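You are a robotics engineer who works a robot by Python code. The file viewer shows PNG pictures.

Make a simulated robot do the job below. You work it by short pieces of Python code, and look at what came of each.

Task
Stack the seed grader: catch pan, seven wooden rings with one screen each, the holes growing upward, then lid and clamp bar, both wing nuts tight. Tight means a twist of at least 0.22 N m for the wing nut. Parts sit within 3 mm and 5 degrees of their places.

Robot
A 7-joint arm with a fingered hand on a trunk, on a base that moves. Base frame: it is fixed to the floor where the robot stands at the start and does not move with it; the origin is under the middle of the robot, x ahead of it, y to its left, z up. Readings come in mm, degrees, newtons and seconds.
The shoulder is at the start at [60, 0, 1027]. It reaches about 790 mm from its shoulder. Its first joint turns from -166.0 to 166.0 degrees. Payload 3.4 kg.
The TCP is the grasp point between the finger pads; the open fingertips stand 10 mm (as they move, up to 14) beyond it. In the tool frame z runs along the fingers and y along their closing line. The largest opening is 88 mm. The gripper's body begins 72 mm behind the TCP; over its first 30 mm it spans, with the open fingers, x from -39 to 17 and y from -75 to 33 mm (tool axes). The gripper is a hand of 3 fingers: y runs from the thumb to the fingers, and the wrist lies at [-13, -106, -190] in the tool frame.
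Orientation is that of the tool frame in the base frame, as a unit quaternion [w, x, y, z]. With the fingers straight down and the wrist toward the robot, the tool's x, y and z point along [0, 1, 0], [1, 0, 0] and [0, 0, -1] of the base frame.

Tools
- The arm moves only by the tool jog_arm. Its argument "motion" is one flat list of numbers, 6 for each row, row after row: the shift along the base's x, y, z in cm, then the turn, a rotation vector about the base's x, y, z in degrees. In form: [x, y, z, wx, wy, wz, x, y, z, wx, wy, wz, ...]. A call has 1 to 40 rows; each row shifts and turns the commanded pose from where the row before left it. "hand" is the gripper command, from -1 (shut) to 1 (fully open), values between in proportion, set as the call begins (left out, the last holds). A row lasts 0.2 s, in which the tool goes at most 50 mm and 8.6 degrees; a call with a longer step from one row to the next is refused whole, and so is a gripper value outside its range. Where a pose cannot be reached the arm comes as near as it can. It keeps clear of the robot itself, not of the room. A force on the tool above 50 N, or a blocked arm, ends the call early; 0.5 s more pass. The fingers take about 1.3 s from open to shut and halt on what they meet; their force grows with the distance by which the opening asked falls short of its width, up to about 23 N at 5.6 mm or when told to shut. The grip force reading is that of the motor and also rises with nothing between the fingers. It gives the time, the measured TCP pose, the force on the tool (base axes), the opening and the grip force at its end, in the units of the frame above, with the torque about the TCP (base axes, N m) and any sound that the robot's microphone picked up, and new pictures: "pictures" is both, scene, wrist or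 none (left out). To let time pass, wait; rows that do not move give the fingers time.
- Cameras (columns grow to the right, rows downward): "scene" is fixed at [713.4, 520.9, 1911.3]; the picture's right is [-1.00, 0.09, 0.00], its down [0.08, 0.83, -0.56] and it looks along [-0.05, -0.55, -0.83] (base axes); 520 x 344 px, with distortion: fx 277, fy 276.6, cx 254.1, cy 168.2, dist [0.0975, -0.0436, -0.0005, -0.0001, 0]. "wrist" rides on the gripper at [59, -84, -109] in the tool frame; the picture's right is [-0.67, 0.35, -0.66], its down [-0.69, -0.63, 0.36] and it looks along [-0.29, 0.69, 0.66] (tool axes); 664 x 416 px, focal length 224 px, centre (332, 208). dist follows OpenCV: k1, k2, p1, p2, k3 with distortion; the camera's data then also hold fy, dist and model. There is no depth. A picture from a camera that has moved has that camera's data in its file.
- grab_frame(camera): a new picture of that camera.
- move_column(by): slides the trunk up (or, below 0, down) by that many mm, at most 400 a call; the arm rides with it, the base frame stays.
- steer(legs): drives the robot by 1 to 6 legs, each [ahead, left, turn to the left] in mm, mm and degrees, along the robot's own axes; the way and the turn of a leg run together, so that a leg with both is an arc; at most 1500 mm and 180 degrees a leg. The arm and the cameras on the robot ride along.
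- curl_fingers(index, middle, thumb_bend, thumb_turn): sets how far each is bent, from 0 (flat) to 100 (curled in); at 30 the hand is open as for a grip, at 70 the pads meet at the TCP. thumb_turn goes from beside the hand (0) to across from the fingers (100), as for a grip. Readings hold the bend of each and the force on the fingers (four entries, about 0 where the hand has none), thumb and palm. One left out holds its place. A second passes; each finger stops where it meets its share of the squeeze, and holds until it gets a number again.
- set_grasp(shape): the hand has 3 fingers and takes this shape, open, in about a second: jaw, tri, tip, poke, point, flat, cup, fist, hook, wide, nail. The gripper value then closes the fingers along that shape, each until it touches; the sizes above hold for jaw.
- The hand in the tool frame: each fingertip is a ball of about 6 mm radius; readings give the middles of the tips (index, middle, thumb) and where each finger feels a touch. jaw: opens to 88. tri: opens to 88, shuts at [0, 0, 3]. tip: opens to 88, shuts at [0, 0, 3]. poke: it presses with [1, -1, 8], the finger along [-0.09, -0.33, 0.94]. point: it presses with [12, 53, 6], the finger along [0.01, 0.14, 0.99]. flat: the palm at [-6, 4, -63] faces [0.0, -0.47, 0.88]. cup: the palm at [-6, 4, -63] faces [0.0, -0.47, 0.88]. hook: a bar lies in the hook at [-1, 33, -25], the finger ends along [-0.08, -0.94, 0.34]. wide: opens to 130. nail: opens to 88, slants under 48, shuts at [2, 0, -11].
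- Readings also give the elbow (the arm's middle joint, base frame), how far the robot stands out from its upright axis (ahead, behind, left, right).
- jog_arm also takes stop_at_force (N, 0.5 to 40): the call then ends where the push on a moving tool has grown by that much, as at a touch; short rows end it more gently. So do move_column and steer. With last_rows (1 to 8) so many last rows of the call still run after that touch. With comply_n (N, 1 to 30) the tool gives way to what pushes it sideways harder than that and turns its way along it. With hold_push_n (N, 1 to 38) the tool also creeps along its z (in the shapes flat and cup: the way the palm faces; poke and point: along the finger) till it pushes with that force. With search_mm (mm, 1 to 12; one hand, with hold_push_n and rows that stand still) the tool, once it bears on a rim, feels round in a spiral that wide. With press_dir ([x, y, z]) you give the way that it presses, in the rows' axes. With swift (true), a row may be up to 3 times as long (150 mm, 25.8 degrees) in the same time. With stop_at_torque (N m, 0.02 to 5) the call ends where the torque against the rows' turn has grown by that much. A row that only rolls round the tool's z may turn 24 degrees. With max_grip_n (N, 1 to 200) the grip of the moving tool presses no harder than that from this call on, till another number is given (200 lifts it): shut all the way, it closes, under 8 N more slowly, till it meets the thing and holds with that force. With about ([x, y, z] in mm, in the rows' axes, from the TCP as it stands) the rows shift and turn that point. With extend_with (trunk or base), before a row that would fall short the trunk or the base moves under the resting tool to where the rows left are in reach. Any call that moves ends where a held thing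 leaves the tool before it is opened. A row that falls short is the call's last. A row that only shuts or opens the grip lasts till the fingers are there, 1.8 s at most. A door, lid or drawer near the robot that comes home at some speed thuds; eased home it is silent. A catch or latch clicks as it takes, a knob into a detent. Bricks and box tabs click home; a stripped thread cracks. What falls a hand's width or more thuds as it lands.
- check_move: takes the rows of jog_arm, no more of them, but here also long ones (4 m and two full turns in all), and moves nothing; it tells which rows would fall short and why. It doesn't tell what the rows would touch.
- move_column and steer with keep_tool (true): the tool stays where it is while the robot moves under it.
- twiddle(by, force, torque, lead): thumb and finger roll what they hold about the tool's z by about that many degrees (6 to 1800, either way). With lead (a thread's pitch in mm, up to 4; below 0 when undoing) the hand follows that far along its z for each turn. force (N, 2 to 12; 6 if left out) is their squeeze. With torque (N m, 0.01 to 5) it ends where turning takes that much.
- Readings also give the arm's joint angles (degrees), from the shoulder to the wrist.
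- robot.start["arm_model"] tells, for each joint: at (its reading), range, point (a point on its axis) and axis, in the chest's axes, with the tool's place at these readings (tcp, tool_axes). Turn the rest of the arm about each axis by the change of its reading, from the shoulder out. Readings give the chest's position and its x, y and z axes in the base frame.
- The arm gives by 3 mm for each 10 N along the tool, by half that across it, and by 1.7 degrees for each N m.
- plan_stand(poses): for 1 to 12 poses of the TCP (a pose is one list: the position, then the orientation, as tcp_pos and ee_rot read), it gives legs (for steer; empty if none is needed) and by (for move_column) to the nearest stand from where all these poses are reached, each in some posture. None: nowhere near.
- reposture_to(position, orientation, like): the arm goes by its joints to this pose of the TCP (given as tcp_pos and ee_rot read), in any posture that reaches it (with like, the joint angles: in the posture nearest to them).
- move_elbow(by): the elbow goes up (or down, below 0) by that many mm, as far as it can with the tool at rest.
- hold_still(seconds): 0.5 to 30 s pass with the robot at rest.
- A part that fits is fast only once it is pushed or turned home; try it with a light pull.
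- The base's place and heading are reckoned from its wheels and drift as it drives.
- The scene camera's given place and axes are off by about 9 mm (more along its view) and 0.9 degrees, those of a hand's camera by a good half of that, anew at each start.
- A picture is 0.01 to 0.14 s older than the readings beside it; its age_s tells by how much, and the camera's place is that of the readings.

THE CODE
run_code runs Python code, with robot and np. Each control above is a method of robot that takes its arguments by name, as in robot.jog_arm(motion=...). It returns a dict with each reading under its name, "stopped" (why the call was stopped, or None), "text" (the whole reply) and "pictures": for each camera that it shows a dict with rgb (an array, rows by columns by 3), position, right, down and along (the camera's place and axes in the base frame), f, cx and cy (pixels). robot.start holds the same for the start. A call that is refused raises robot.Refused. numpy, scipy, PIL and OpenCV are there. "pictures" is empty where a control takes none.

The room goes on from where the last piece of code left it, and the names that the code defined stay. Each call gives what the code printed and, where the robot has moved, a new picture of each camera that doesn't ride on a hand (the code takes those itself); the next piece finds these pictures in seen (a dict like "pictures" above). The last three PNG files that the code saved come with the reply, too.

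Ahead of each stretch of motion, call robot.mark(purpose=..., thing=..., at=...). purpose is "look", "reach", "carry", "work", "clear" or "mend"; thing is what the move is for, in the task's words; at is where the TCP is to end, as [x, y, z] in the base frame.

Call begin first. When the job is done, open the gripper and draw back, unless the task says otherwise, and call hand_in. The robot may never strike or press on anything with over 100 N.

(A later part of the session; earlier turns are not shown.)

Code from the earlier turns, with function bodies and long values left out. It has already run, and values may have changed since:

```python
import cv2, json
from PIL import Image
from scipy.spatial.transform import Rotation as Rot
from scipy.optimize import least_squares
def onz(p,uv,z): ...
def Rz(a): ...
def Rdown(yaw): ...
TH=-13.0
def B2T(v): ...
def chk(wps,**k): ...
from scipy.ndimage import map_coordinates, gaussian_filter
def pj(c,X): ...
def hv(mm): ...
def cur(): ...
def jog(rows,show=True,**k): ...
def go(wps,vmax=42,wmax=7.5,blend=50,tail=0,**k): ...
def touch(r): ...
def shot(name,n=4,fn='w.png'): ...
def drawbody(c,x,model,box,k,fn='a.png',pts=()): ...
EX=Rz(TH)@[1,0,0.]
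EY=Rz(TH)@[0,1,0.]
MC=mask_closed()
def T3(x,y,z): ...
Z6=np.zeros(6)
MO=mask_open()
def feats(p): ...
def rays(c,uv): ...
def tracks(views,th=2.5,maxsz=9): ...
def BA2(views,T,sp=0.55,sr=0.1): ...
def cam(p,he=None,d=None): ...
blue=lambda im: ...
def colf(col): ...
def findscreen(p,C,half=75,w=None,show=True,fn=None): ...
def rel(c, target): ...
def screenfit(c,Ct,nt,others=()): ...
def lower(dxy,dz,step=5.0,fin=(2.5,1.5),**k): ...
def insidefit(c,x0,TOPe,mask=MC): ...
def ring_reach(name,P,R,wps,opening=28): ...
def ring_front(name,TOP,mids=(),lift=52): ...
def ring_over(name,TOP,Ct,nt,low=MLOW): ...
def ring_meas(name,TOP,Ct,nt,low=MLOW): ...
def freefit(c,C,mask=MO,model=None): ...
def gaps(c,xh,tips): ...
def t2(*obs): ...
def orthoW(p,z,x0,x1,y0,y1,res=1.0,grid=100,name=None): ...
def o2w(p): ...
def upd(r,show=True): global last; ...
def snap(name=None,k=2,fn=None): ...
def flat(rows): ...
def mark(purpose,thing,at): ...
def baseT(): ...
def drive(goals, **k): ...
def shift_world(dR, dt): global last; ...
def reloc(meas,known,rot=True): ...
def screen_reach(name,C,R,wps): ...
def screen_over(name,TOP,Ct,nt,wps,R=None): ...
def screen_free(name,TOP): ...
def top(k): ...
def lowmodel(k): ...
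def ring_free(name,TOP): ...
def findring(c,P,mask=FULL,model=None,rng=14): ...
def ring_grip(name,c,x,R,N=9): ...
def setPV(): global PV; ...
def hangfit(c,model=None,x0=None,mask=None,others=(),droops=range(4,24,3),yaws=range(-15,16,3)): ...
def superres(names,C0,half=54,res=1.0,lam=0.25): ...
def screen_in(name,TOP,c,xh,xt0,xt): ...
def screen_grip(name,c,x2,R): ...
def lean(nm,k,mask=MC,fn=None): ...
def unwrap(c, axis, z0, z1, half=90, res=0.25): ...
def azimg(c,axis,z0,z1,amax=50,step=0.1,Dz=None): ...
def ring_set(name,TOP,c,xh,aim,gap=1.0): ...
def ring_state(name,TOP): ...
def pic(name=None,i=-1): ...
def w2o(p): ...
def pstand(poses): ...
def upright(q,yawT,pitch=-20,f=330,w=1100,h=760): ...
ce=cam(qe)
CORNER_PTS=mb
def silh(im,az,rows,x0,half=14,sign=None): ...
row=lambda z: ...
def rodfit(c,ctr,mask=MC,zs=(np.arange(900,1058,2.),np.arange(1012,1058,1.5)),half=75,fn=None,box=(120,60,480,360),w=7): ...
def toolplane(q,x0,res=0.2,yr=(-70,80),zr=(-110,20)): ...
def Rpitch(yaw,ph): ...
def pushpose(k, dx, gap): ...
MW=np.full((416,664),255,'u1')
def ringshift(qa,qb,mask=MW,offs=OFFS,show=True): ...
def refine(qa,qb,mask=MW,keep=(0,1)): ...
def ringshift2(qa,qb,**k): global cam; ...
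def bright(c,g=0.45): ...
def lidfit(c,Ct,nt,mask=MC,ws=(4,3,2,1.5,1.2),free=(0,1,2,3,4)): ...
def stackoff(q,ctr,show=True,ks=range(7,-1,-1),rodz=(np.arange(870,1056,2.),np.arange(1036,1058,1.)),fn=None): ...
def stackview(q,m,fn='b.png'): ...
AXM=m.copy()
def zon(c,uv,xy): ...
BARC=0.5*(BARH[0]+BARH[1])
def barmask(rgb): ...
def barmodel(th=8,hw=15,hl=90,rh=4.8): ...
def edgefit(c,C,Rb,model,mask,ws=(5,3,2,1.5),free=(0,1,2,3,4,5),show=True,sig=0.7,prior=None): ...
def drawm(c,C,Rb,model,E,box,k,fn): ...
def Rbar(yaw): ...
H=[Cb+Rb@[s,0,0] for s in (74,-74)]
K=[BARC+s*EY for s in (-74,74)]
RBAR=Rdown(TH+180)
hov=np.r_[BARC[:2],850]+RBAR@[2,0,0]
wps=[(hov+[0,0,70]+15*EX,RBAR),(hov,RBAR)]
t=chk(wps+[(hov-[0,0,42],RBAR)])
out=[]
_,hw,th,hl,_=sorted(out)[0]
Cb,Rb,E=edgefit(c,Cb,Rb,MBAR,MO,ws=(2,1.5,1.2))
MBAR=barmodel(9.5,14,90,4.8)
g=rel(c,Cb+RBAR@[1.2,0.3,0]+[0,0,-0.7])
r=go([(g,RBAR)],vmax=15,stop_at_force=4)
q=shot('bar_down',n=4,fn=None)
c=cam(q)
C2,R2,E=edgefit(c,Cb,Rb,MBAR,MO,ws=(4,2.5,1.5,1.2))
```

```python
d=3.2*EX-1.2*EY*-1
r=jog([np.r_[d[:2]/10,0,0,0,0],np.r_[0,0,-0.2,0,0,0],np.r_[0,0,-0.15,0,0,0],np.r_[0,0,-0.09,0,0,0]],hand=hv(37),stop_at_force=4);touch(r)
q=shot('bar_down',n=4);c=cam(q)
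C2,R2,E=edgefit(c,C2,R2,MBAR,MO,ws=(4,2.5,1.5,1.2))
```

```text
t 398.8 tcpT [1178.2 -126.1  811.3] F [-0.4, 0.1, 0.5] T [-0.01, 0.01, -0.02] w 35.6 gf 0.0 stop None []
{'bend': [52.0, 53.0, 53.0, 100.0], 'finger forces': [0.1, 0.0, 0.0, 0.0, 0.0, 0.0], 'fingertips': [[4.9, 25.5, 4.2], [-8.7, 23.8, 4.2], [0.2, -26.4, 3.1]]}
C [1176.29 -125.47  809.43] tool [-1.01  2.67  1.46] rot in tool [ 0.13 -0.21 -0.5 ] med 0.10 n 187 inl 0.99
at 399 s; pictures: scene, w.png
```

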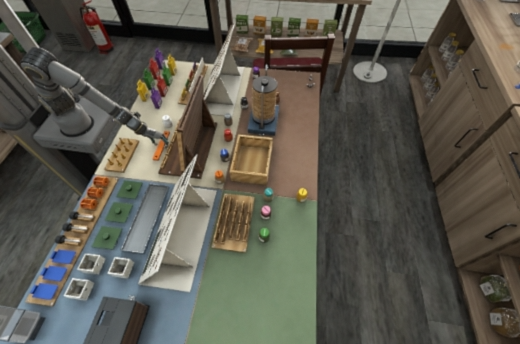

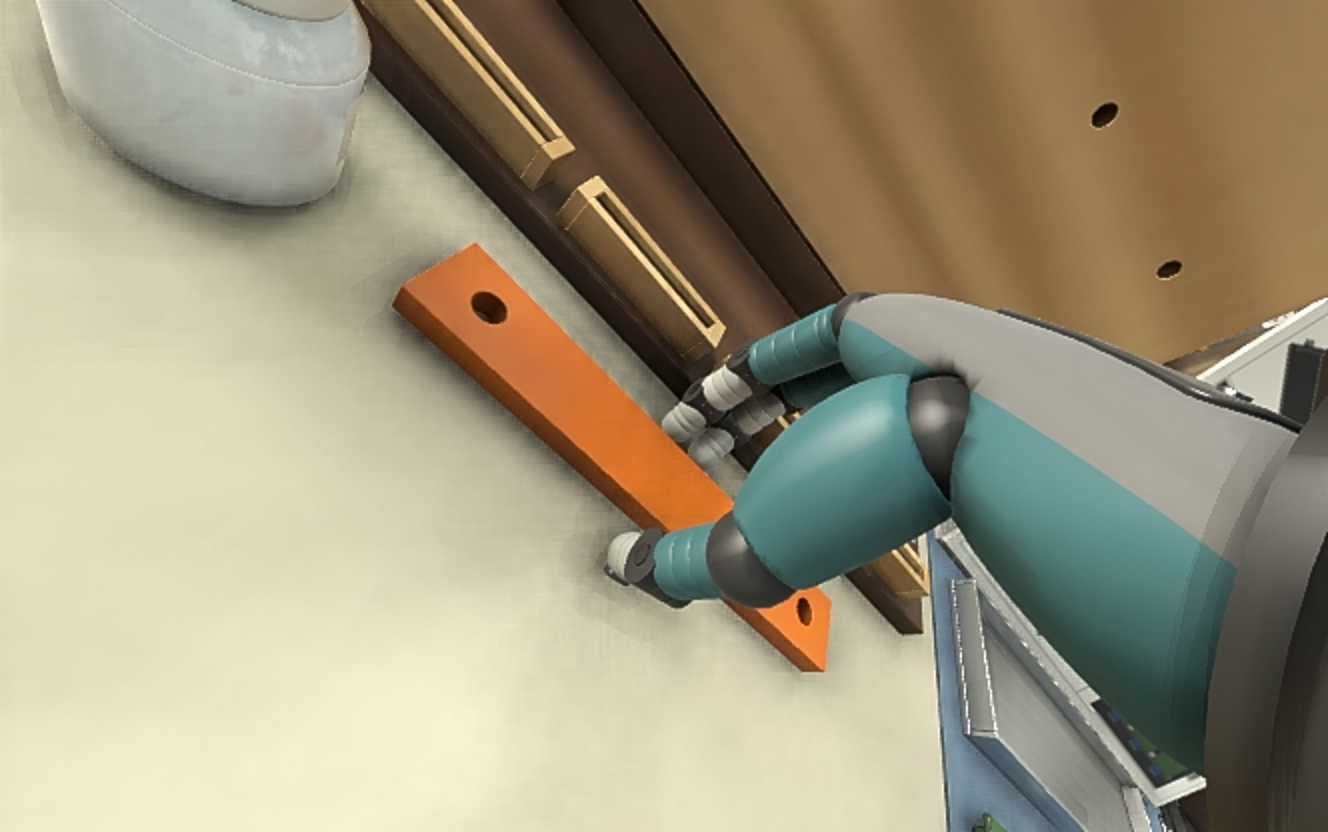

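```python
r=jog([np.r_[0,0,-0.1,0,0,0],Z6,Z6,Z6,Z6,Z6],hand=-1,max_grip_n=14);touch(r)
q=shot('bar_grip',n=4,fn=None);c=cam(q)
C2,R2,E=edgefit(c,C2,R2,MBAR,MO,ws=(4,2.5,1.5,1.2))
drawm(c,C2,R2,MBAR,E,(180,110,430,350),4,'a.png')
```

```text
t 400.1 tcpT [1178.8 -127.3  809.8] F [-0.6, -1.0, 0.5] T [0.0, 0.05, -0.01] w 22.3 gf 13.9 stop None []
{'bend': [60.0, 60.0, 59.0, 100.0], 'finger forces': [10.4, 4.5, 0.0, 0.0, 12.9, 0.1], 'fingertips': [[5.4, 16.2, 3.1], [-9.0, 16.9, 2.6], [0.0, -18.8, 2.1]], 'touch': [[4.9, 14.0, 5.2], [-9.3, 13.1, 3.2], [0.3, -14.9, 1.4]]}
C [1179.71 -126.27  810.  ] tool [-0.79 -0.74  0.2 ] rot in tool [ 0.42 -0.21  0.02] med 0.10 n 192 inl 1.00
at 400 s; pictures: scene, a.png
```

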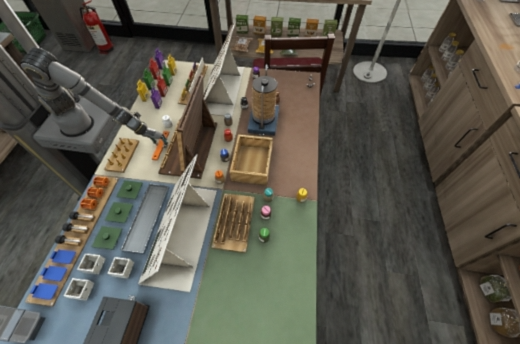

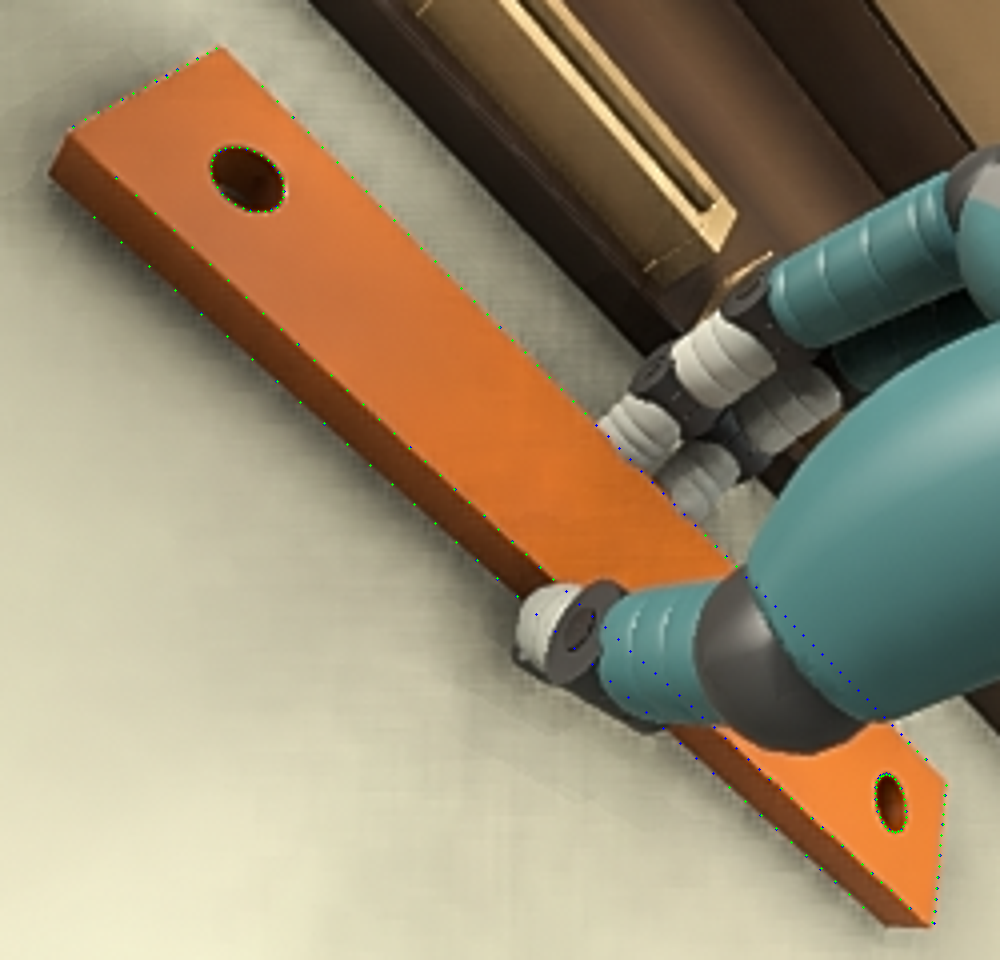

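```python
def intoolR(c,C,Rb): return c['R'].T@(C-c['tcp']),c['R'].T@Rb
def barfit(c,BT,mask=MO,ws=(4,2.5,1.5,1.2)):
    C,R_,E=edgefit(c,c['tcp']+c['R']@BT[0],c['R']@BT[1],MBAR,mask,ws=ws);return C,R_,E
BT=intoolR(c,C2,R2)
p0,R0=cur();b=baseT()
mark('carry','clamp bar',np.r_[AXM,1068])
r=go([(p0+[0,0,35]+6*EX,R0)],vmax=14);touch(r)
q=shot('bar_lift',n=4,fn=None);c=cam(q)
C2,R2,E=barfit(c,BT);B2=intoolR(c,C2,R2)
assert B2[0][2]<1.2
BT=B2
trav=T3(b[0]-385,b[1],1115)
r=go([(trav,Rdown(TH+b[2]))],vmax=34);touch(r)
q=shot('bar_travel',n=4);c=cam(q)
C2,R2,E=barfit(c,BT);BT=intoolR(c,C2,R2)
```

```text
t 401.5 tcpT [1184.1 -127.7  845.5] F [-0.4, -0.2, -1.5] T [-0.03, 0.01, 0.03] w 21.5 gf 13.9 stop None []
  err [-1.35 -0.91  0.59] [-0.    0.    0.07] joints [28.9, 13.3, 25.5, 134.3, 31.7, -3.6, -38.6] chest z 1026.9
{'bend': [60.0, 60.0, 59.0, 100.0], 'finger forces': [8.6, 4.5, 0.1, 0.1, 13.1, 0.1], 'fingertips': [[5.4, 16.2, 3.1], [-9.2, 17.4, 2.8], [0.0, -18.8, 2.1]], 'touch': [[5.0, 13.3, 3.3], [-8.5, 13.5, 2.7], [-0.1, -15.0, 1.6]]}
C [1185.33 -126.35  845.21] tool [-0.77 -0.81  0.22] rot in tool [0.38 0.63 0.79] med 0.09 n 191 inl 0.97
t 403.9 tcpT [1255.4 -140.1 1114.9] F [0.9, 0.4, -0.6] T [0.01, 0.01, 0.0] w 21.4 gf 13.7 stop None []
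  err [ 1.94 -0.74 -0.1 ] [ 0.11  0.23 -0.27] joints [10.6, -28.6, 5.9, 118.9, 6.7, 52.5, -6.3] chest z 1027.5
{'bend': [60.0, 60.0, 59.0, 100.0], 'finger forces': [9.0, 4.9, 0.0, 0.0, 13.9, 0.0], 'fingertips': [[5.4, 16.2, 3.1], [-9.4, 17.0, 2.9], [0.0, -18.8, 2.1]], 'touch': [[5.2, 13.3, 3.1], [-10.3, 13.3, 2.6], [0.2, -16.0, 2.4]]}
C [1254.77 -139.05 1115.3 ] tool [-0.91 -0.91  0.08] rot in tool [1.1  0.68 0.89] med 0.10 n 192 inl 0.99
at 404 s; pictures: scene, w.png
```

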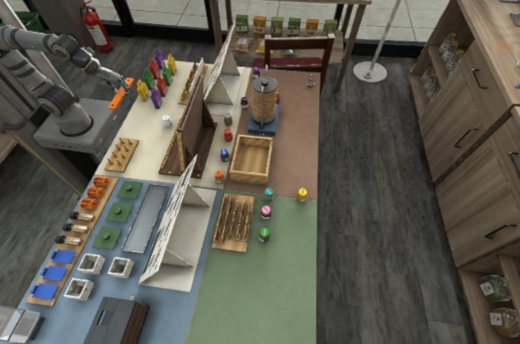

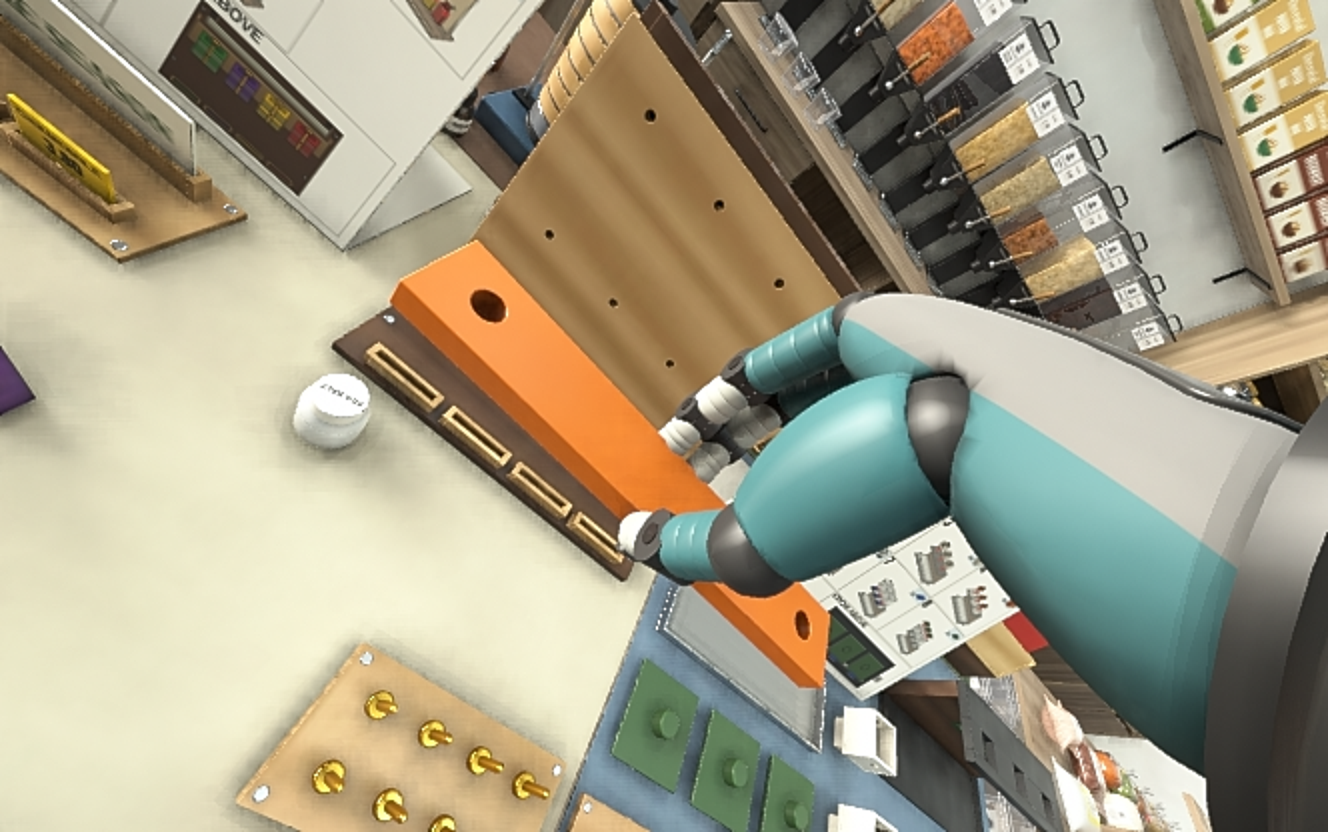

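```python
r=drive([(1675,560,180)]);touch(r)
q=shot('bar_travel2',fn=None);c=cam(q);C2,R2,E=barfit(c,BT);B2=intoolR(c,C2,R2);assert B2[0][2]<1.0;BT=B2
r=drive([(1790,1040,270),(1440,1385,360),(200,1405,359),(35,1235,358.5),(45,850,358.5)]);touch(r)
q=shot('corner3');c=cam(q);C2,R2,E=barfit(c,BT);BT=intoolR(c,C2,R2)
```

```text
t 407.8 tcpT [1283.7  556.8 1115. ] F [0.2, 0.6, -1.0] T [0.0, 0.0, 0.0] w 21.3 gf 13.8 stop None []
legs [[-33.5, -700.0, 0.5]] base [1669.75  565.97  180.57] out [432.0, 272.0, 271.0, 277.0]
{'bend': [60.0, 60.0, 59.0, 100.0], 'finger forces': [8.5, 5.3, 0.1, 0.0, 13.8, 0.0], 'fingertips': [[5.4, 16.2, 3.1], [-8.4, 16.8, 3.4], [0.0, -18.8, 2.1]], 'touch': [[4.9, 13.6, 2.7], [-8.7, 13.2, 2.9], [0.0, -16.0, 1.5]]}
C [1284.28  557.66 1114.83] tool [-0.82 -0.94  0.01] rot in tool [0.31 0.15 0.29] med 0.09 n 193 inl 0.95
t 425.1 tcpT [ 417.   882.9 1115.1] F [-0.2, 0.6, -0.7] T [-0.03, 0.01, 0.01] w 21.4 gf 14.2 stop None []
legs [[-467.5, -275.2, 89.4], [-545.9, -3.9, 90.0], [-1240.1, 9.2, -1.0], [-161.3, -173.6, -0.5], [20.1, -384.6, 0.0]] base [ 34.04 901.29  -2.93] out [432.0, 278.0, 272.0, 269.0]
{'bend': [61.0, 60.0, 59.0, 100.0], 'finger forces': [9.5, 4.3, 0.1, 0.0, 13.9, 0.0], 'fingertips': [[5.4, 16.2, 3.1], [-8.4, 16.8, 3.4], [-0.2, -17.9, 2.1]], 'touch': [[4.8, 13.7, 3.0], [-9.0, 13.0, 3.0], [-0.3, -14.8, 2.5]]}
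C [ 416.85  882.2  1114.8 ] tool [-0.75 -0.47  0.23] rot in tool [ 0.7   0.25 -0.34] med 0.10 n 191 inl 0.99
at 425 s; pictures: scene, w.png
```

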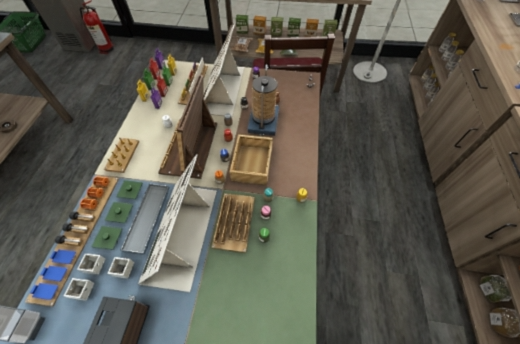

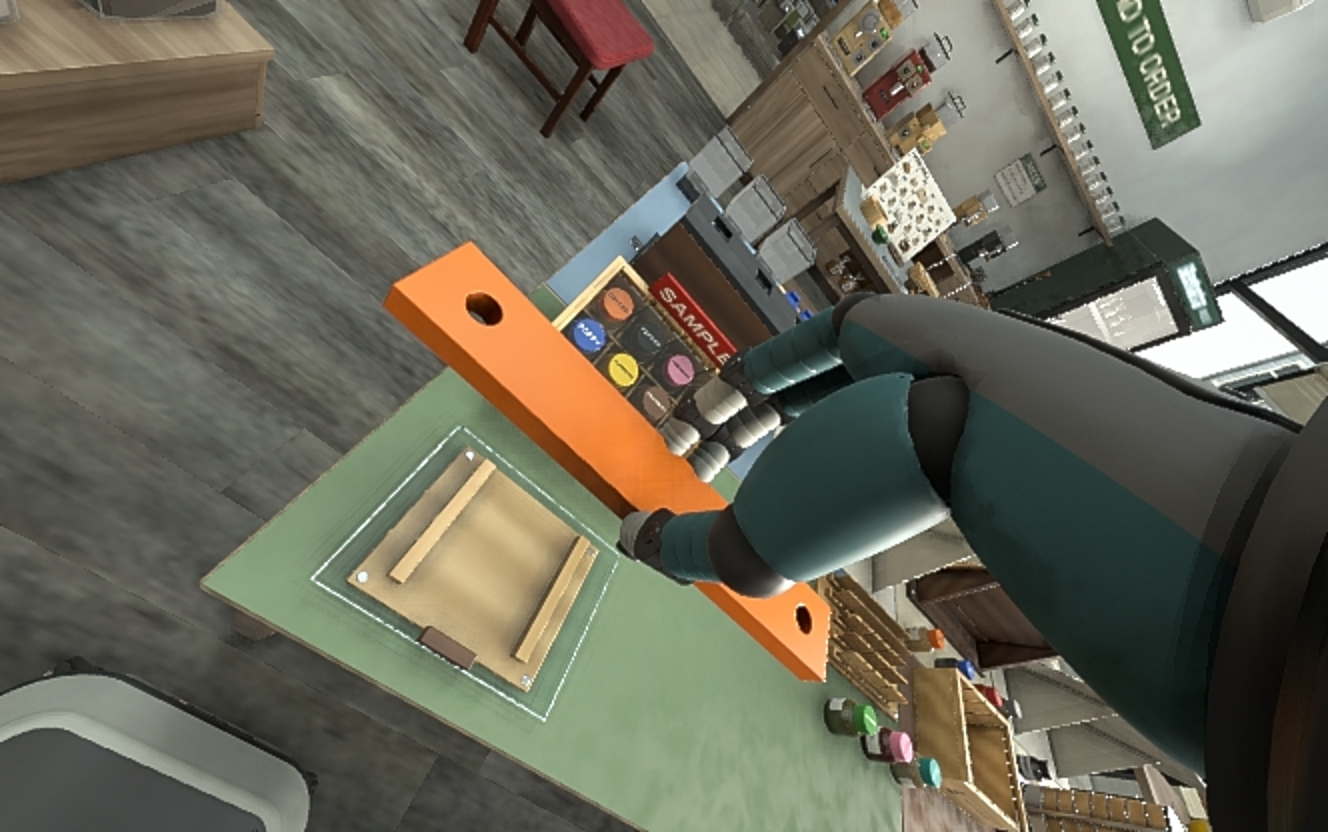

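```python
A=[(362,577,810),(470,455,810),(527,681,810)]
ma=[onz(c,np.array([[u/2-.25,v/2-.25]]),z)[0] for u,v,z in A]
ca=onz(c,np.array([[545/2,135/2]]),0)[0];cb_=onz(ce,np.array([[533/2,123/2]]),0)[0]
ta=onz(c,np.array([[930/2,772/2]]),857)[0];tb=onz(ce,np.array([[902/2,765/2]]),857)[0]
sh=CORNER_PTS[0]-onz(ce,np.array([[220/2-.25,511/2-.25]]),810)[0]
reloc(ma+[ca,ta],CORNER_PTS[:3]+[cb_+sh,tb+sh]);print(baseT())
r=drive([(185,-405,0)]);touch(r)
q=shot('S4',n=6);c=cam(q);C2,R2,E=barfit(c,BT);BT=intoolR(c,C2,R2)
```

```text
reloc [ 40.53 -38.18] turn 1.66 res [[-4.48, -0.83], [-4.05, -0.83], [-4.54, -2.54], [16.29, 2.87], [-3.21, 1.32]]
[ 80.42 849.39  -1.27]
t 431.5 tcpT [ 579.6 -401.5 1115.1] F [0.4, -0.8, -1.4] T [0.02, 0.01, 0.01] w 20.8 gf 14.0 stop None []
legs [[118.5, -1253.2, 1.3]] base [ 194.06 -413.31    0.73] out [432.0, 279.0, 271.0, 279.0]
{'bend': [61.0, 60.0, 59.0, 100.0], 'finger forces': [9.4, 4.2, 0.1, 0.1, 13.6, 0.0], 'fingertips': [[5.4, 16.2, 3.1], [-8.4, 16.8, 3.4], [0.5, -17.9, 1.6]], 'touch': [[5.3, 12.6, 2.5], [-9.0, 13.3, 3.4], [1.2, -15.1, 1.8]]}
C [ 578.67 -402.12 1114.85] tool [-0.78 -0.68 -0.  ] rot in tool [0.91 0.24 0.57] med 0.10 n 192 inl 0.99
at 431 s; pictures: scene, w.png
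```

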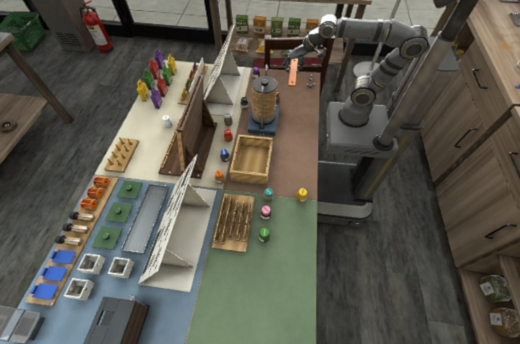

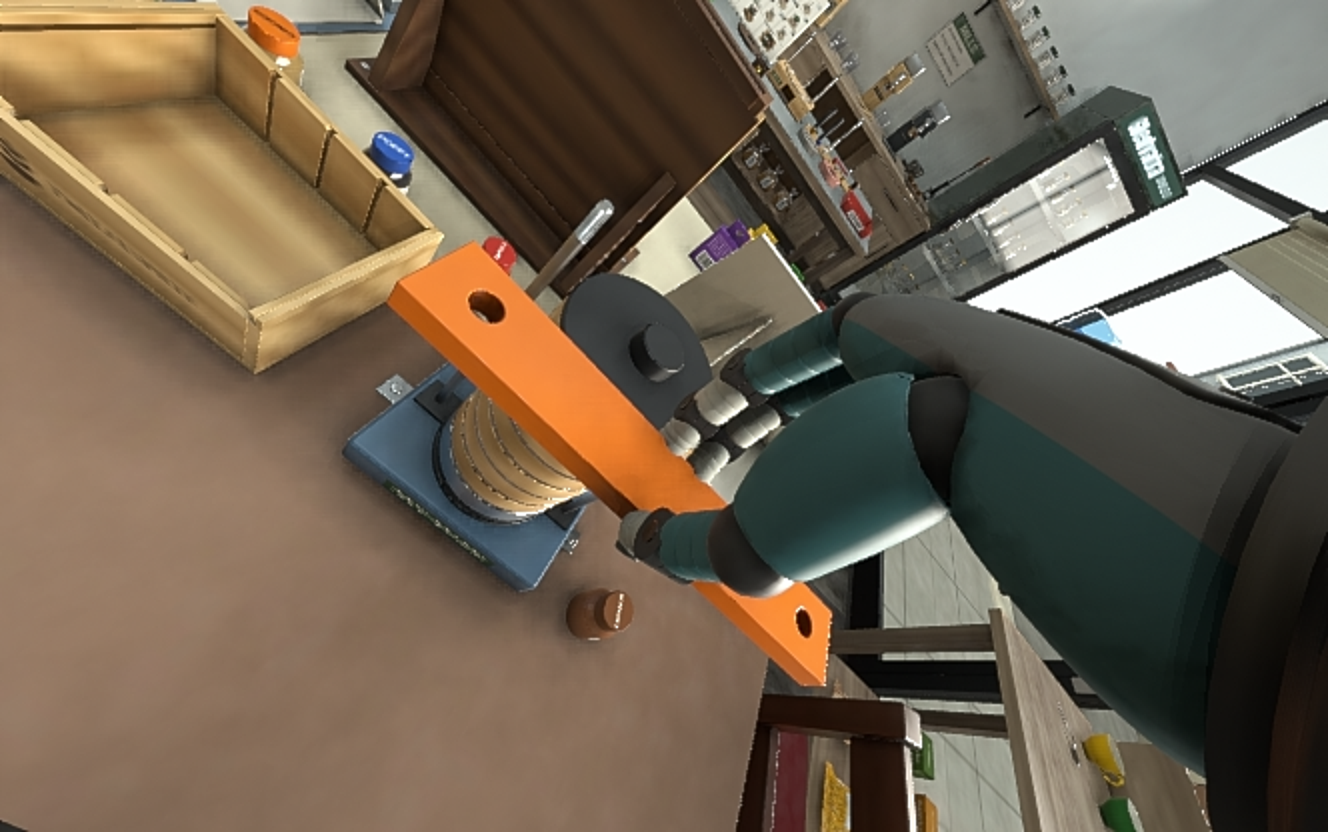

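```python
def offbar(c,C,Rb,mask,pad=2.0):
    m=mask.copy();P=np.array([[sx*(90+pad),sy*(14+pad),z] for sx in(1,-1) for sy in(1,-1) for z in(pad,-10-pad)])
    cv2.fillPoly(m,[cv2.convexHull(np.round(pj(c,C+P@Rb.T)).astype('i4'))],0);return m
mk=offbar(c,C2,R2,MO)
L0=np.r_[AXM+(-0.6*EX[:2]),1043.7]
P_=findring(bright(c),L0,mk,model=[(58,0,'far'),(15.7,14,'all'),(15.7,0,'out')],rng=14);print(B2T(P_))
e=[onz(c,np.array([[u/2-.25,v/2-.25]]),826)[0] for u,v in((349,444),(535,585))];u_=B2T(e[0]-e[1]);a_now=np.degrees(np.arctan2(-u_[0],u_[1]))
cl=cam(pic('lid_free'));e=[onz(cl,np.array([[u/2-.25,v/2-.25]]),826)[0] for u,v in((198,582),(497,762))];u_=B2T(e[0]-e[1]);a_ref=np.degrees(np.arctan2(-u_[0],u_[1]))
print(a_now,a_ref)
drawbody(c,np.r_[P_,0,0],[(58,0),(15.7,14)],(260,110,380,230),8,'a.png',[])
```

```text
C [ 594.98 -540.42 1043.7 ] tilt [0. 0.] | tool C [  8.26 121.69  71.64] droop 0.2 side 0.1 med 0.25 n 293 inl 0.92
[ 701.3  -392.73 1043.7 ]
0.7319275645707466 -0.11224502845293208
at 431 s; pictures: a.png
```

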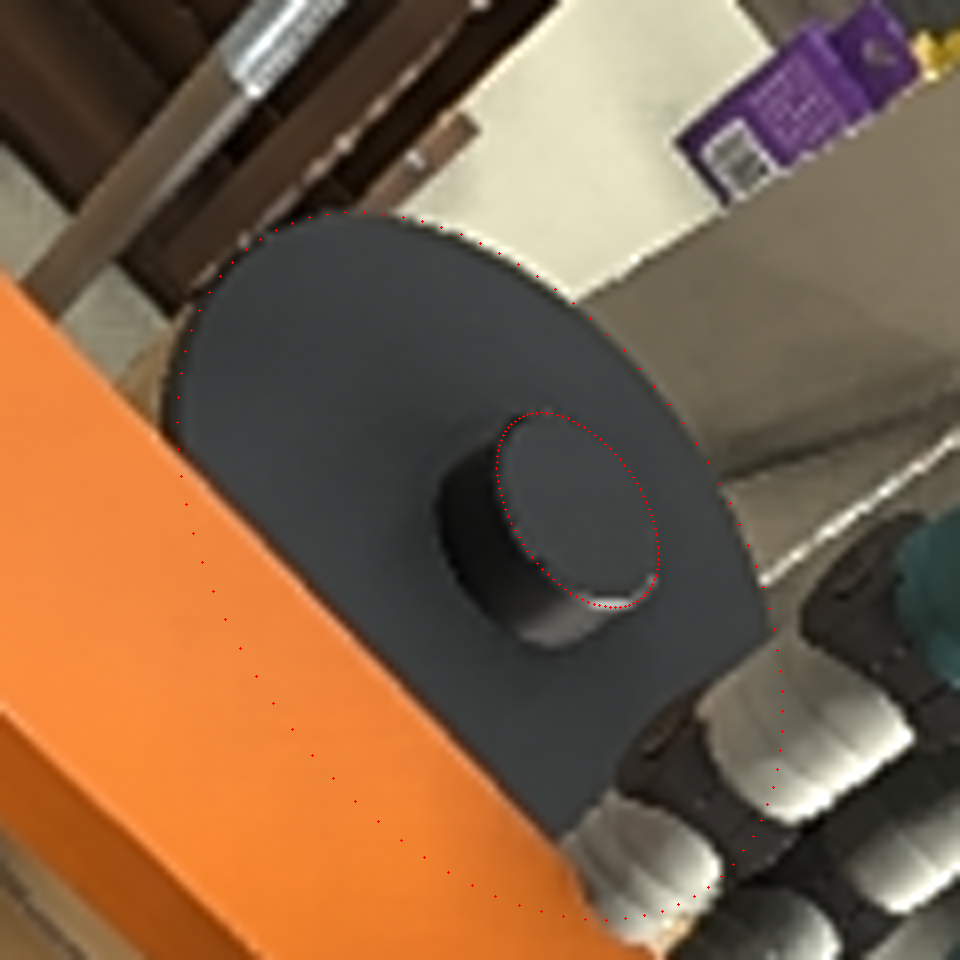

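```python
reloc([P_,P_+Rz(0.75)@(100*EY)],[L0,L0+100*EY]);print(baseT())
def tcp_bar(Cw,Rw,BT):
    R=Rw@np.linalg.inv(BT[1]);return Cw-R@BT[0],R
hov,Rh=tcp_bar(np.r_[AXM,1127],Rbar(TH),BT)
t=chk([(hov,Rh),(hov-[0,0,60],Rh)]);assert 'every row' in t
r=go([(hov,Rh)],vmax=30);touch(r)
q=shot('bar_over',n=8);c=cam(q);C2,R2,E=barfit(c,BT);BT=intoolR(c,C2,R2)
```

```text
reloc [ 5.38 17.5 ] turn -0.75 res [[0.0, 0.0], [0.0, -0.0]]
[ 194.49 -388.42   -0.02]
7 rows: every row is in reach
fingertips at the last pose, as now bent (base frame): [[524.0, -571.0, 1064.0], [522.0, -585.0, 1064.0], [490.0, -569.0, 1064.0]]
t 433.2 tcpT [ 702.6 -372.9 1126.3] F [0.5, 0.2, -2.2] T [0.02, -0.01, -0.04] w 21.1 gf 13.7 stop None []
  err [-0.45  0.93 -0.71] [-0.28  0.27 -0.14] joints [10.7, -1.5, 10.8, 93.1, 0.3, 50.7, -0.8] chest z 1028.2
{'bend': [61.0, 60.0, 59.0, 100.0], 'finger forces': [8.5, 3.9, 0.0, 0.0, 12.4, 0.0], 'fingertips': [[5.4, 16.2, 3.1], [-8.4, 16.8, 3.4], [0.5, -17.9, 1.3]], 'touch': [[5.6, 12.8, 2.3], [-9.6, 12.7, 2.7], [0.2, -14.9, 2.9]]}
C [ 702.43 -374.24 1126.24] tool [-1.22 -0.74  0.03] rot in tool [ 0.76  0.45 -0.83] med 0.10 n 189 inl 0.99
at 433 s; pictures: scene, w.png
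```

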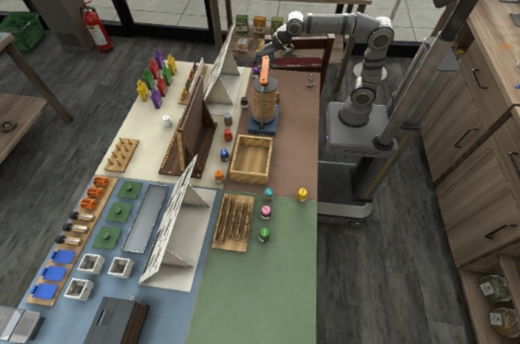

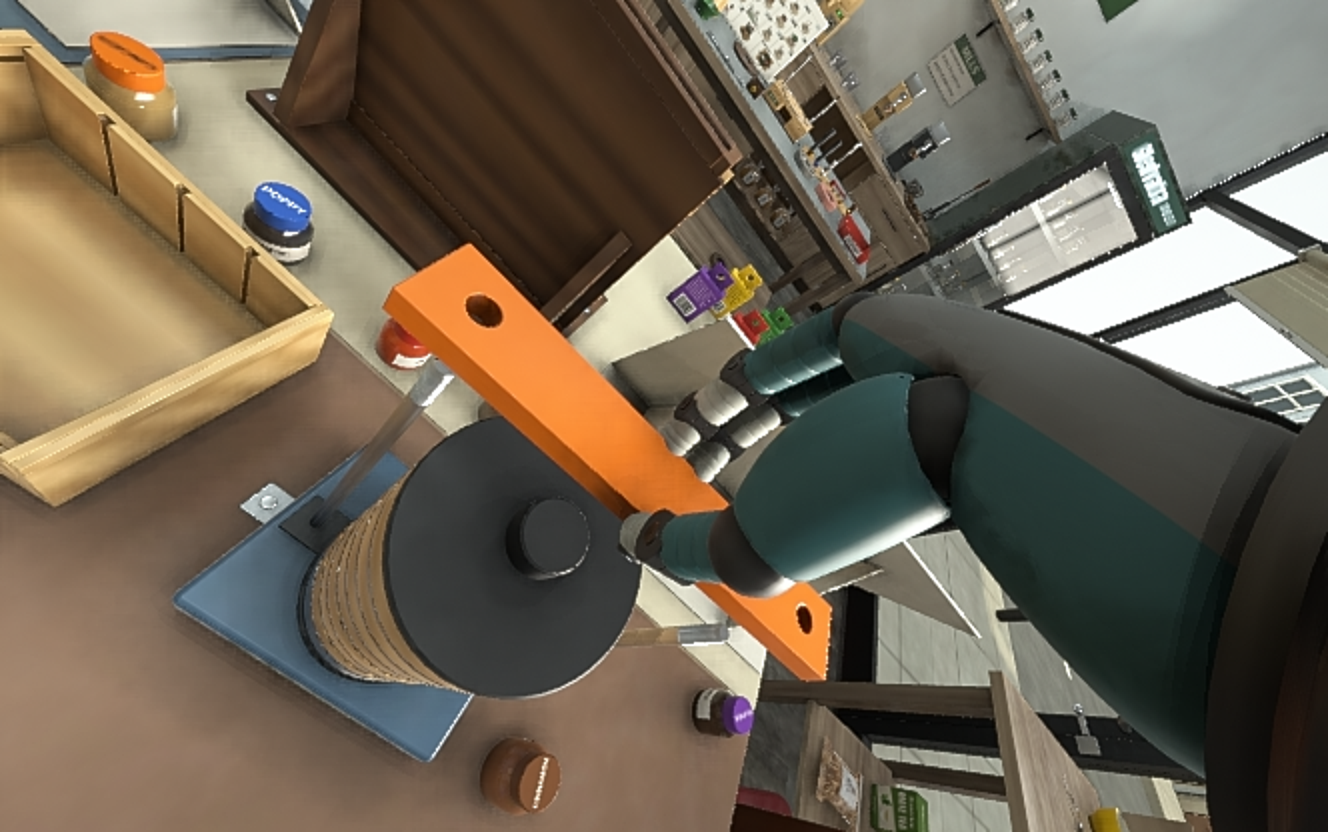

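```python
def framemodel(c,M,lid=True,zthr=1065.2,zlo=1015,zhi=1085,dl=(0,-0.7),ztop=None):
    # body frame like the bar's: x along the rods' line (left), y ahead, z up; origin at z=1088 between the rods
    Rb=Rbar(TH);camb=np.linalg.inv(Rb)@(c['position']-np.r_[M[:2],1088]);P=[];T=[]
    for sx in (74,-74):
        v=np.array([sx,0])-camb[:2];D=np.linalg.norm(v);v/=D;n=np.array([-v[1],v[0]])
        for sg in (1,-1):
            for z in np.arange(zlo,zhi,1.5):
                P.append(np.r_[np.array([sx,0])+sg*4*n*np.sqrt(1-16/D**2)-v*16/D,z-1088]);T.append([0,0,1])
        a0=np.arctan2(-v[1],-v[0])
        for a in a0+np.radians(np.arange(-60,61,6)): P.append([sx+4*np.cos(a),4*np.sin(a),zthr-1088]);T.append([-np.sin(a),np.cos(a),0])
    if lid:
        v=np.array(dl)-camb[:2];a0=np.arctan2(v[1],v[0]);am=np.pi-np.arccos(58/np.linalg.norm(v))
        for a in np.radians(np.arange(0,360,4)):
            da=abs((a-a0+np.pi)%(2*np.pi)-np.pi)
            if da<am-.15: P.append([dl[0]+58*np.cos(a),dl[1]+58*np.sin(a),1043.7-1088]);T.append([-np.sin(a),np.cos(a),0])
            elif da>am+.15: P.append([dl[0]+58*np.cos(a),dl[1]+58*np.sin(a),1038.6-1088]);T.append([-np.sin(a),np.cos(a),0])
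    P=np.array(P);T=np.array(T)
    # drop rod points hidden by the lid
    X=np.r_[M[:2],1088]+P@Rb.T;hit=onz(c,pj(c,X),1043.7);hid=(X[:,2]<1043)&(abs(T[:,2])>.5)&(np.linalg.norm(hit[:,:2]-M[:2],axis=1)<62)
    return P[~hid],T[~hid]
def framefit(c,M,mask,free=(0,1,2,5),fn=None,**k):
    mdl=framemodel(c,M,**k);cb=bright(c,0.7)
    C,R_,E=edgefit(cb,np.r_[M[:2],1088],Rbar(TH),mdl,mask,ws=(3,2,1.5,1.2),free=free,show=False)
    from scipy.spatial import cKDTree
    yaw=np.degrees(np.arctan2(-B2T(R_[:,0])[0],B2T(R_[:,0])[1]));print('frame',B2T(C).round(2),'yaw %.2f'%yaw,len(E))
    if fn: drawm(c,C,R_,mdl,E,(150,100,470,370),4,fn)
    return C,R_
for nm in ('lid_free','lid_drag'):
    framefit(cam(pic(nm)),AXM,MC if nm=='lid_drag' else MW,fn='b.png' if nm=='lid_free' else None)
    framefit(cam(pic(nm)),AXM,MC if nm=='lid_drag' else MW,lid=False)
mk=offbar(c,C2,R2,MO)
CF,RF=framefit(c,AXM,mk,fn='a.png');CF2,RF2=framefit(c,AXM,mk,lid=False)
def holeoff(C2,R2,CF,RF):
    for sx in (74,-74):
        h=C2+R2@[sx,0,-10];t=CF+RF@[sx,0,0];print('rod tip - hole bottom',sx,B2T(t-h).round(2))
holeoff(C2,R2,CF,RF);holeoff(C2,R2,CF2,RF2)
```

```text
frame [ 702.99 -374.46 1087.45] yaw -0.38 151
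frame [ 703.72 -321.87 1162.62] yaw 80.97 137
frame [ 702.48 -373.94 1087.33] yaw -0.62 266
frame [ 702.57 -373.95 1087.32] yaw -0.65 204
frame [ 703.3  -374.52 1086.38] yaw -1.42 256
frame [ 703.3  -374.57 1086.8 ] yaw -1.36 209
rod tip - hole bottom 74 [  4.45  -0.28 -29.91]
rod tip - hole bottom -74 [ -2.71  -0.28 -29.81]
rod tip - hole bottom 74 [  4.37  -0.33 -29.49]
rod tip - hole bottom -74 [ -2.64  -0.33 -29.39]
at 433 s; pictures: b.png, a.png
```

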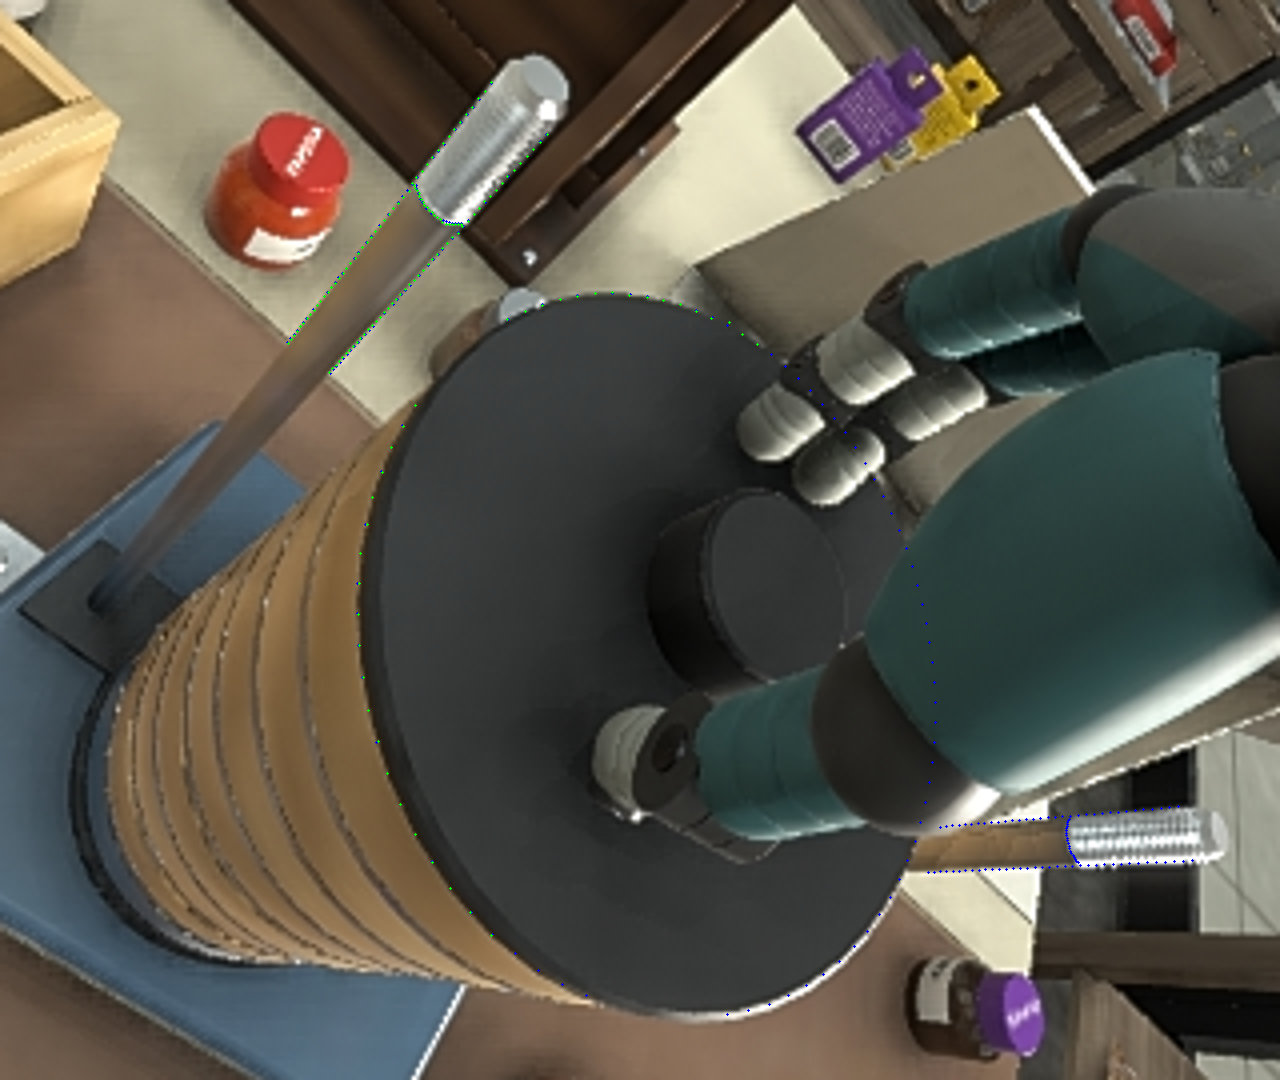

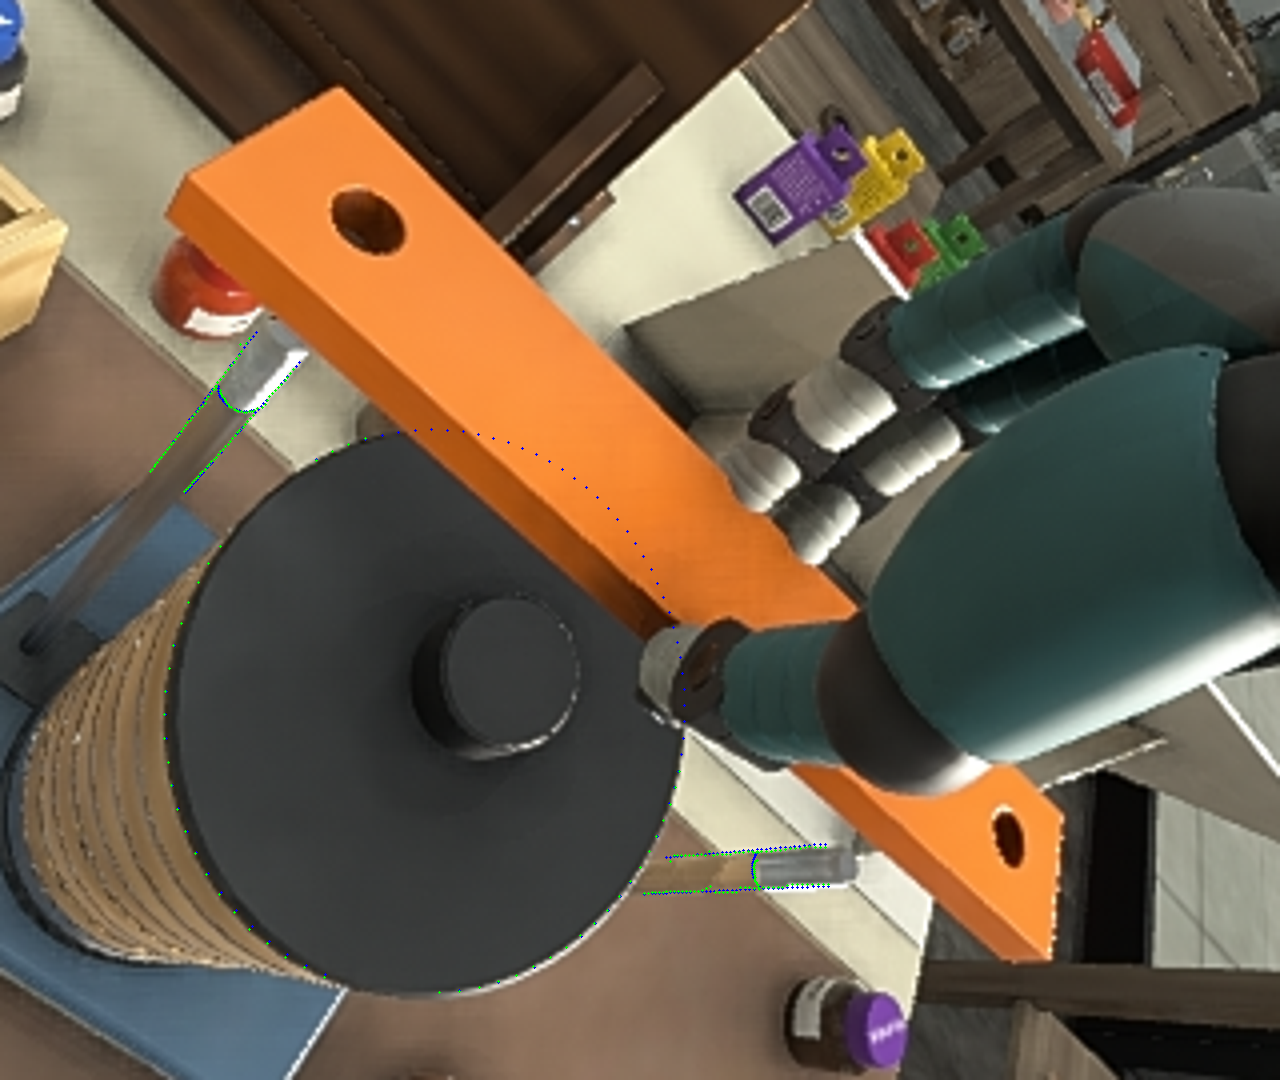

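```python
def bgrot(qa,qb,dist=3500.):
    ca,cb=cam(qa),cam(qb);m=np.zeros((416,664),'u1');cv2.fillPoly(m,[np.array([(420,10),(655,10),(655,195),(500,140),(440,120)],'i4')],255)
    g0,g1=[cv2.cvtColor(c_['rgb'].astype('u1'),cv2.COLOR_RGB2GRAY) for c_ in(ca,cb)]
    ray=lambda c,uv:(lambda v:v/np.linalg.norm(v,axis=1)[:,None])(np.c_[(uv[:,0]-c['cx'])/c['f'],(uv[:,1]-c['cy'])/c['f'],np.ones(len(uv))]@np.array([c['right'],c['down'],c['along']]))
    p0=cv2.goodFeaturesToTrack(g0,200,0.02,6,mask=m);g=pj(cb,ca['position']+dist*ray(ca,p0[:,0].astype(float))).astype('f4')[:,None]
    p1,st,_=cv2.calcOpticalFlowPyrLK(g0,g1,p0,g.copy(),winSize=(15,15),maxLevel=2,flags=cv2.OPTFLOW_USE_INITIAL_FLOW)
    ok=st[:,0]>0;ra=ray(ca,p0[ok,0].astype(float));rb=ray(cb,p1[ok,0].astype(float));t=cb['position']-ca['position']
    va=ra*dist-t;daz=np.degrees(np.arctan2(rb[:,1],rb[:,0])-np.arctan2(va[:,1],va[:,0]))
    return np.median(daz),np.std(daz),len(daz),B2T(t)
print(bgrot(pic('lid_drag'),pic('bar_over')),bgrot(pic('lid_free'),pic('bar_over')))
mk2=MO.copy();framefit(cam(pic('lid_free')),AXM,MC&cv2.bitwise_or(mk,MW),lid=False)
for nm in ('lid_set','lid_over','7 mm screen (green)_free','7 mm screen (green)_in'):
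    c_=cam(pic(nm));m_,_,_=rodfit(c_,AXM,half=74,zs=(np.arange(1000,1058,2.),np.arange(1046,1058,1.)))
    framefit(c_,m_,MC,lid=False,zlo=1046);print(bgrot(pic(nm),pic('bar_over'))[0])
```

```text
(np.float64(-0.9039961878261178), np.float64(0.4362536316059467), 160, array([ 0.02, -4.65, 69.84])) (np.float64(-0.9619360263693046), np.float64(0.6674017258564501), 167, array([ 0.54, -4.26, 69.97]))
frame [ 703.49 -374.23 1085.89] yaw -1.12 139
frame [ 702.42 -374.33 1087.14] yaw -0.55 146
-0.9287730778780137
frame [ 702.45 -374.21 1087.97] yaw -0.59 144
-0.8609127651427922
frame [ 702.27 -374.35 1086.48] yaw -0.53 145
-0.9166674980479699
frame [ 702.11 -375.27 1087.15] yaw -0.41 142
-0.935332538747836
at 433 s; pictures: none, as the robot has not moved
```

```python
tgt,Rt=tcp_bar(CF+[0,0,13.5],RF,BT)
r=go([(rel(c,tgt),Rt@c['R'].T@cur()[1])],vmax=10,wmax=1.5);touch(r)
q=shot('bar_near',n=8,fn=None);c=cam(q);C2,R2,E=barfit(c,BT);BT=intoolR(c,C2,R2)
mk=offbar(c,C2,R2,MO)
def framefit2(c,CF,RF,mk,free=(0,1,2),fn=None):
    mdl=framemodel(c,CF);C,R_,E=edgefit(bright(c,0.7),CF,RF,mdl,mk,ws=(3,2,1.5,1.2),free=free,show=False);print('frame',B2T(C).round(2),len(E))
    if fn: drawm(c,C,R_,mdl,E,(150,100,470,370),4,fn)
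    return C,R_
CF1,RF1=framefit2(c,CF,RF,mk,fn='a.png');holeoff(C2,R2,CF1,RF1)
CF2,RF2=framefit2(c,CF,RF,mk,free=(0,1,2,5));holeoff(C2,R2,CF2,RF2)
```

```text
t 434.5 tcpT [ 703.4 -374.1 1101.2] F [-0.4, -0.3, -1.4] T [0.02, 0.02, -0.03] w 21.0 gf 13.7 stop None []
  err [-0.64 -0.29  0.8 ] [-0.06  0.08  0.16] joints [10.4, -1.9, 11.2, 98.2, -2.5, 45.9, 3.9] chest z 1028.2
{'bend': [61.0, 60.0, 59.0, 100.0], 'finger forces': [8.4, 3.9, 0.1, 0.0, 12.3, 0.1], 'fingertips': [[5.4, 16.2, 3.1], [-8.4, 16.8, 3.4], [0.3, -18.6, 2.4]], 'touch': [[5.4, 12.6, 3.7], [-8.5, 12.9, 2.9], [0.2, -15.0, 1.6]]}
C [ 702.63 -374.97 1100.35] tool [-1.12 -0.79  0.1 ] rot in tool [ 0.79  0.34 -0.56] med 0.10 n 191 inl 0.97
frame [ 703.08 -374.55 1086.04] 182
rod tip - hole bottom 74 [ 0.18  0.44 -4.12]
rod tip - hole bottom -74 [ 0.71  0.43 -4.49]
frame [ 703.09 -374.55 1086.03] 182
rod tip - hole bottom 74 [ 0.29  0.45 -4.12]
rod tip - hole bottom -74 [ 0.62  0.44 -4.5 ]
at 434 s; pictures: scene, a.png
```

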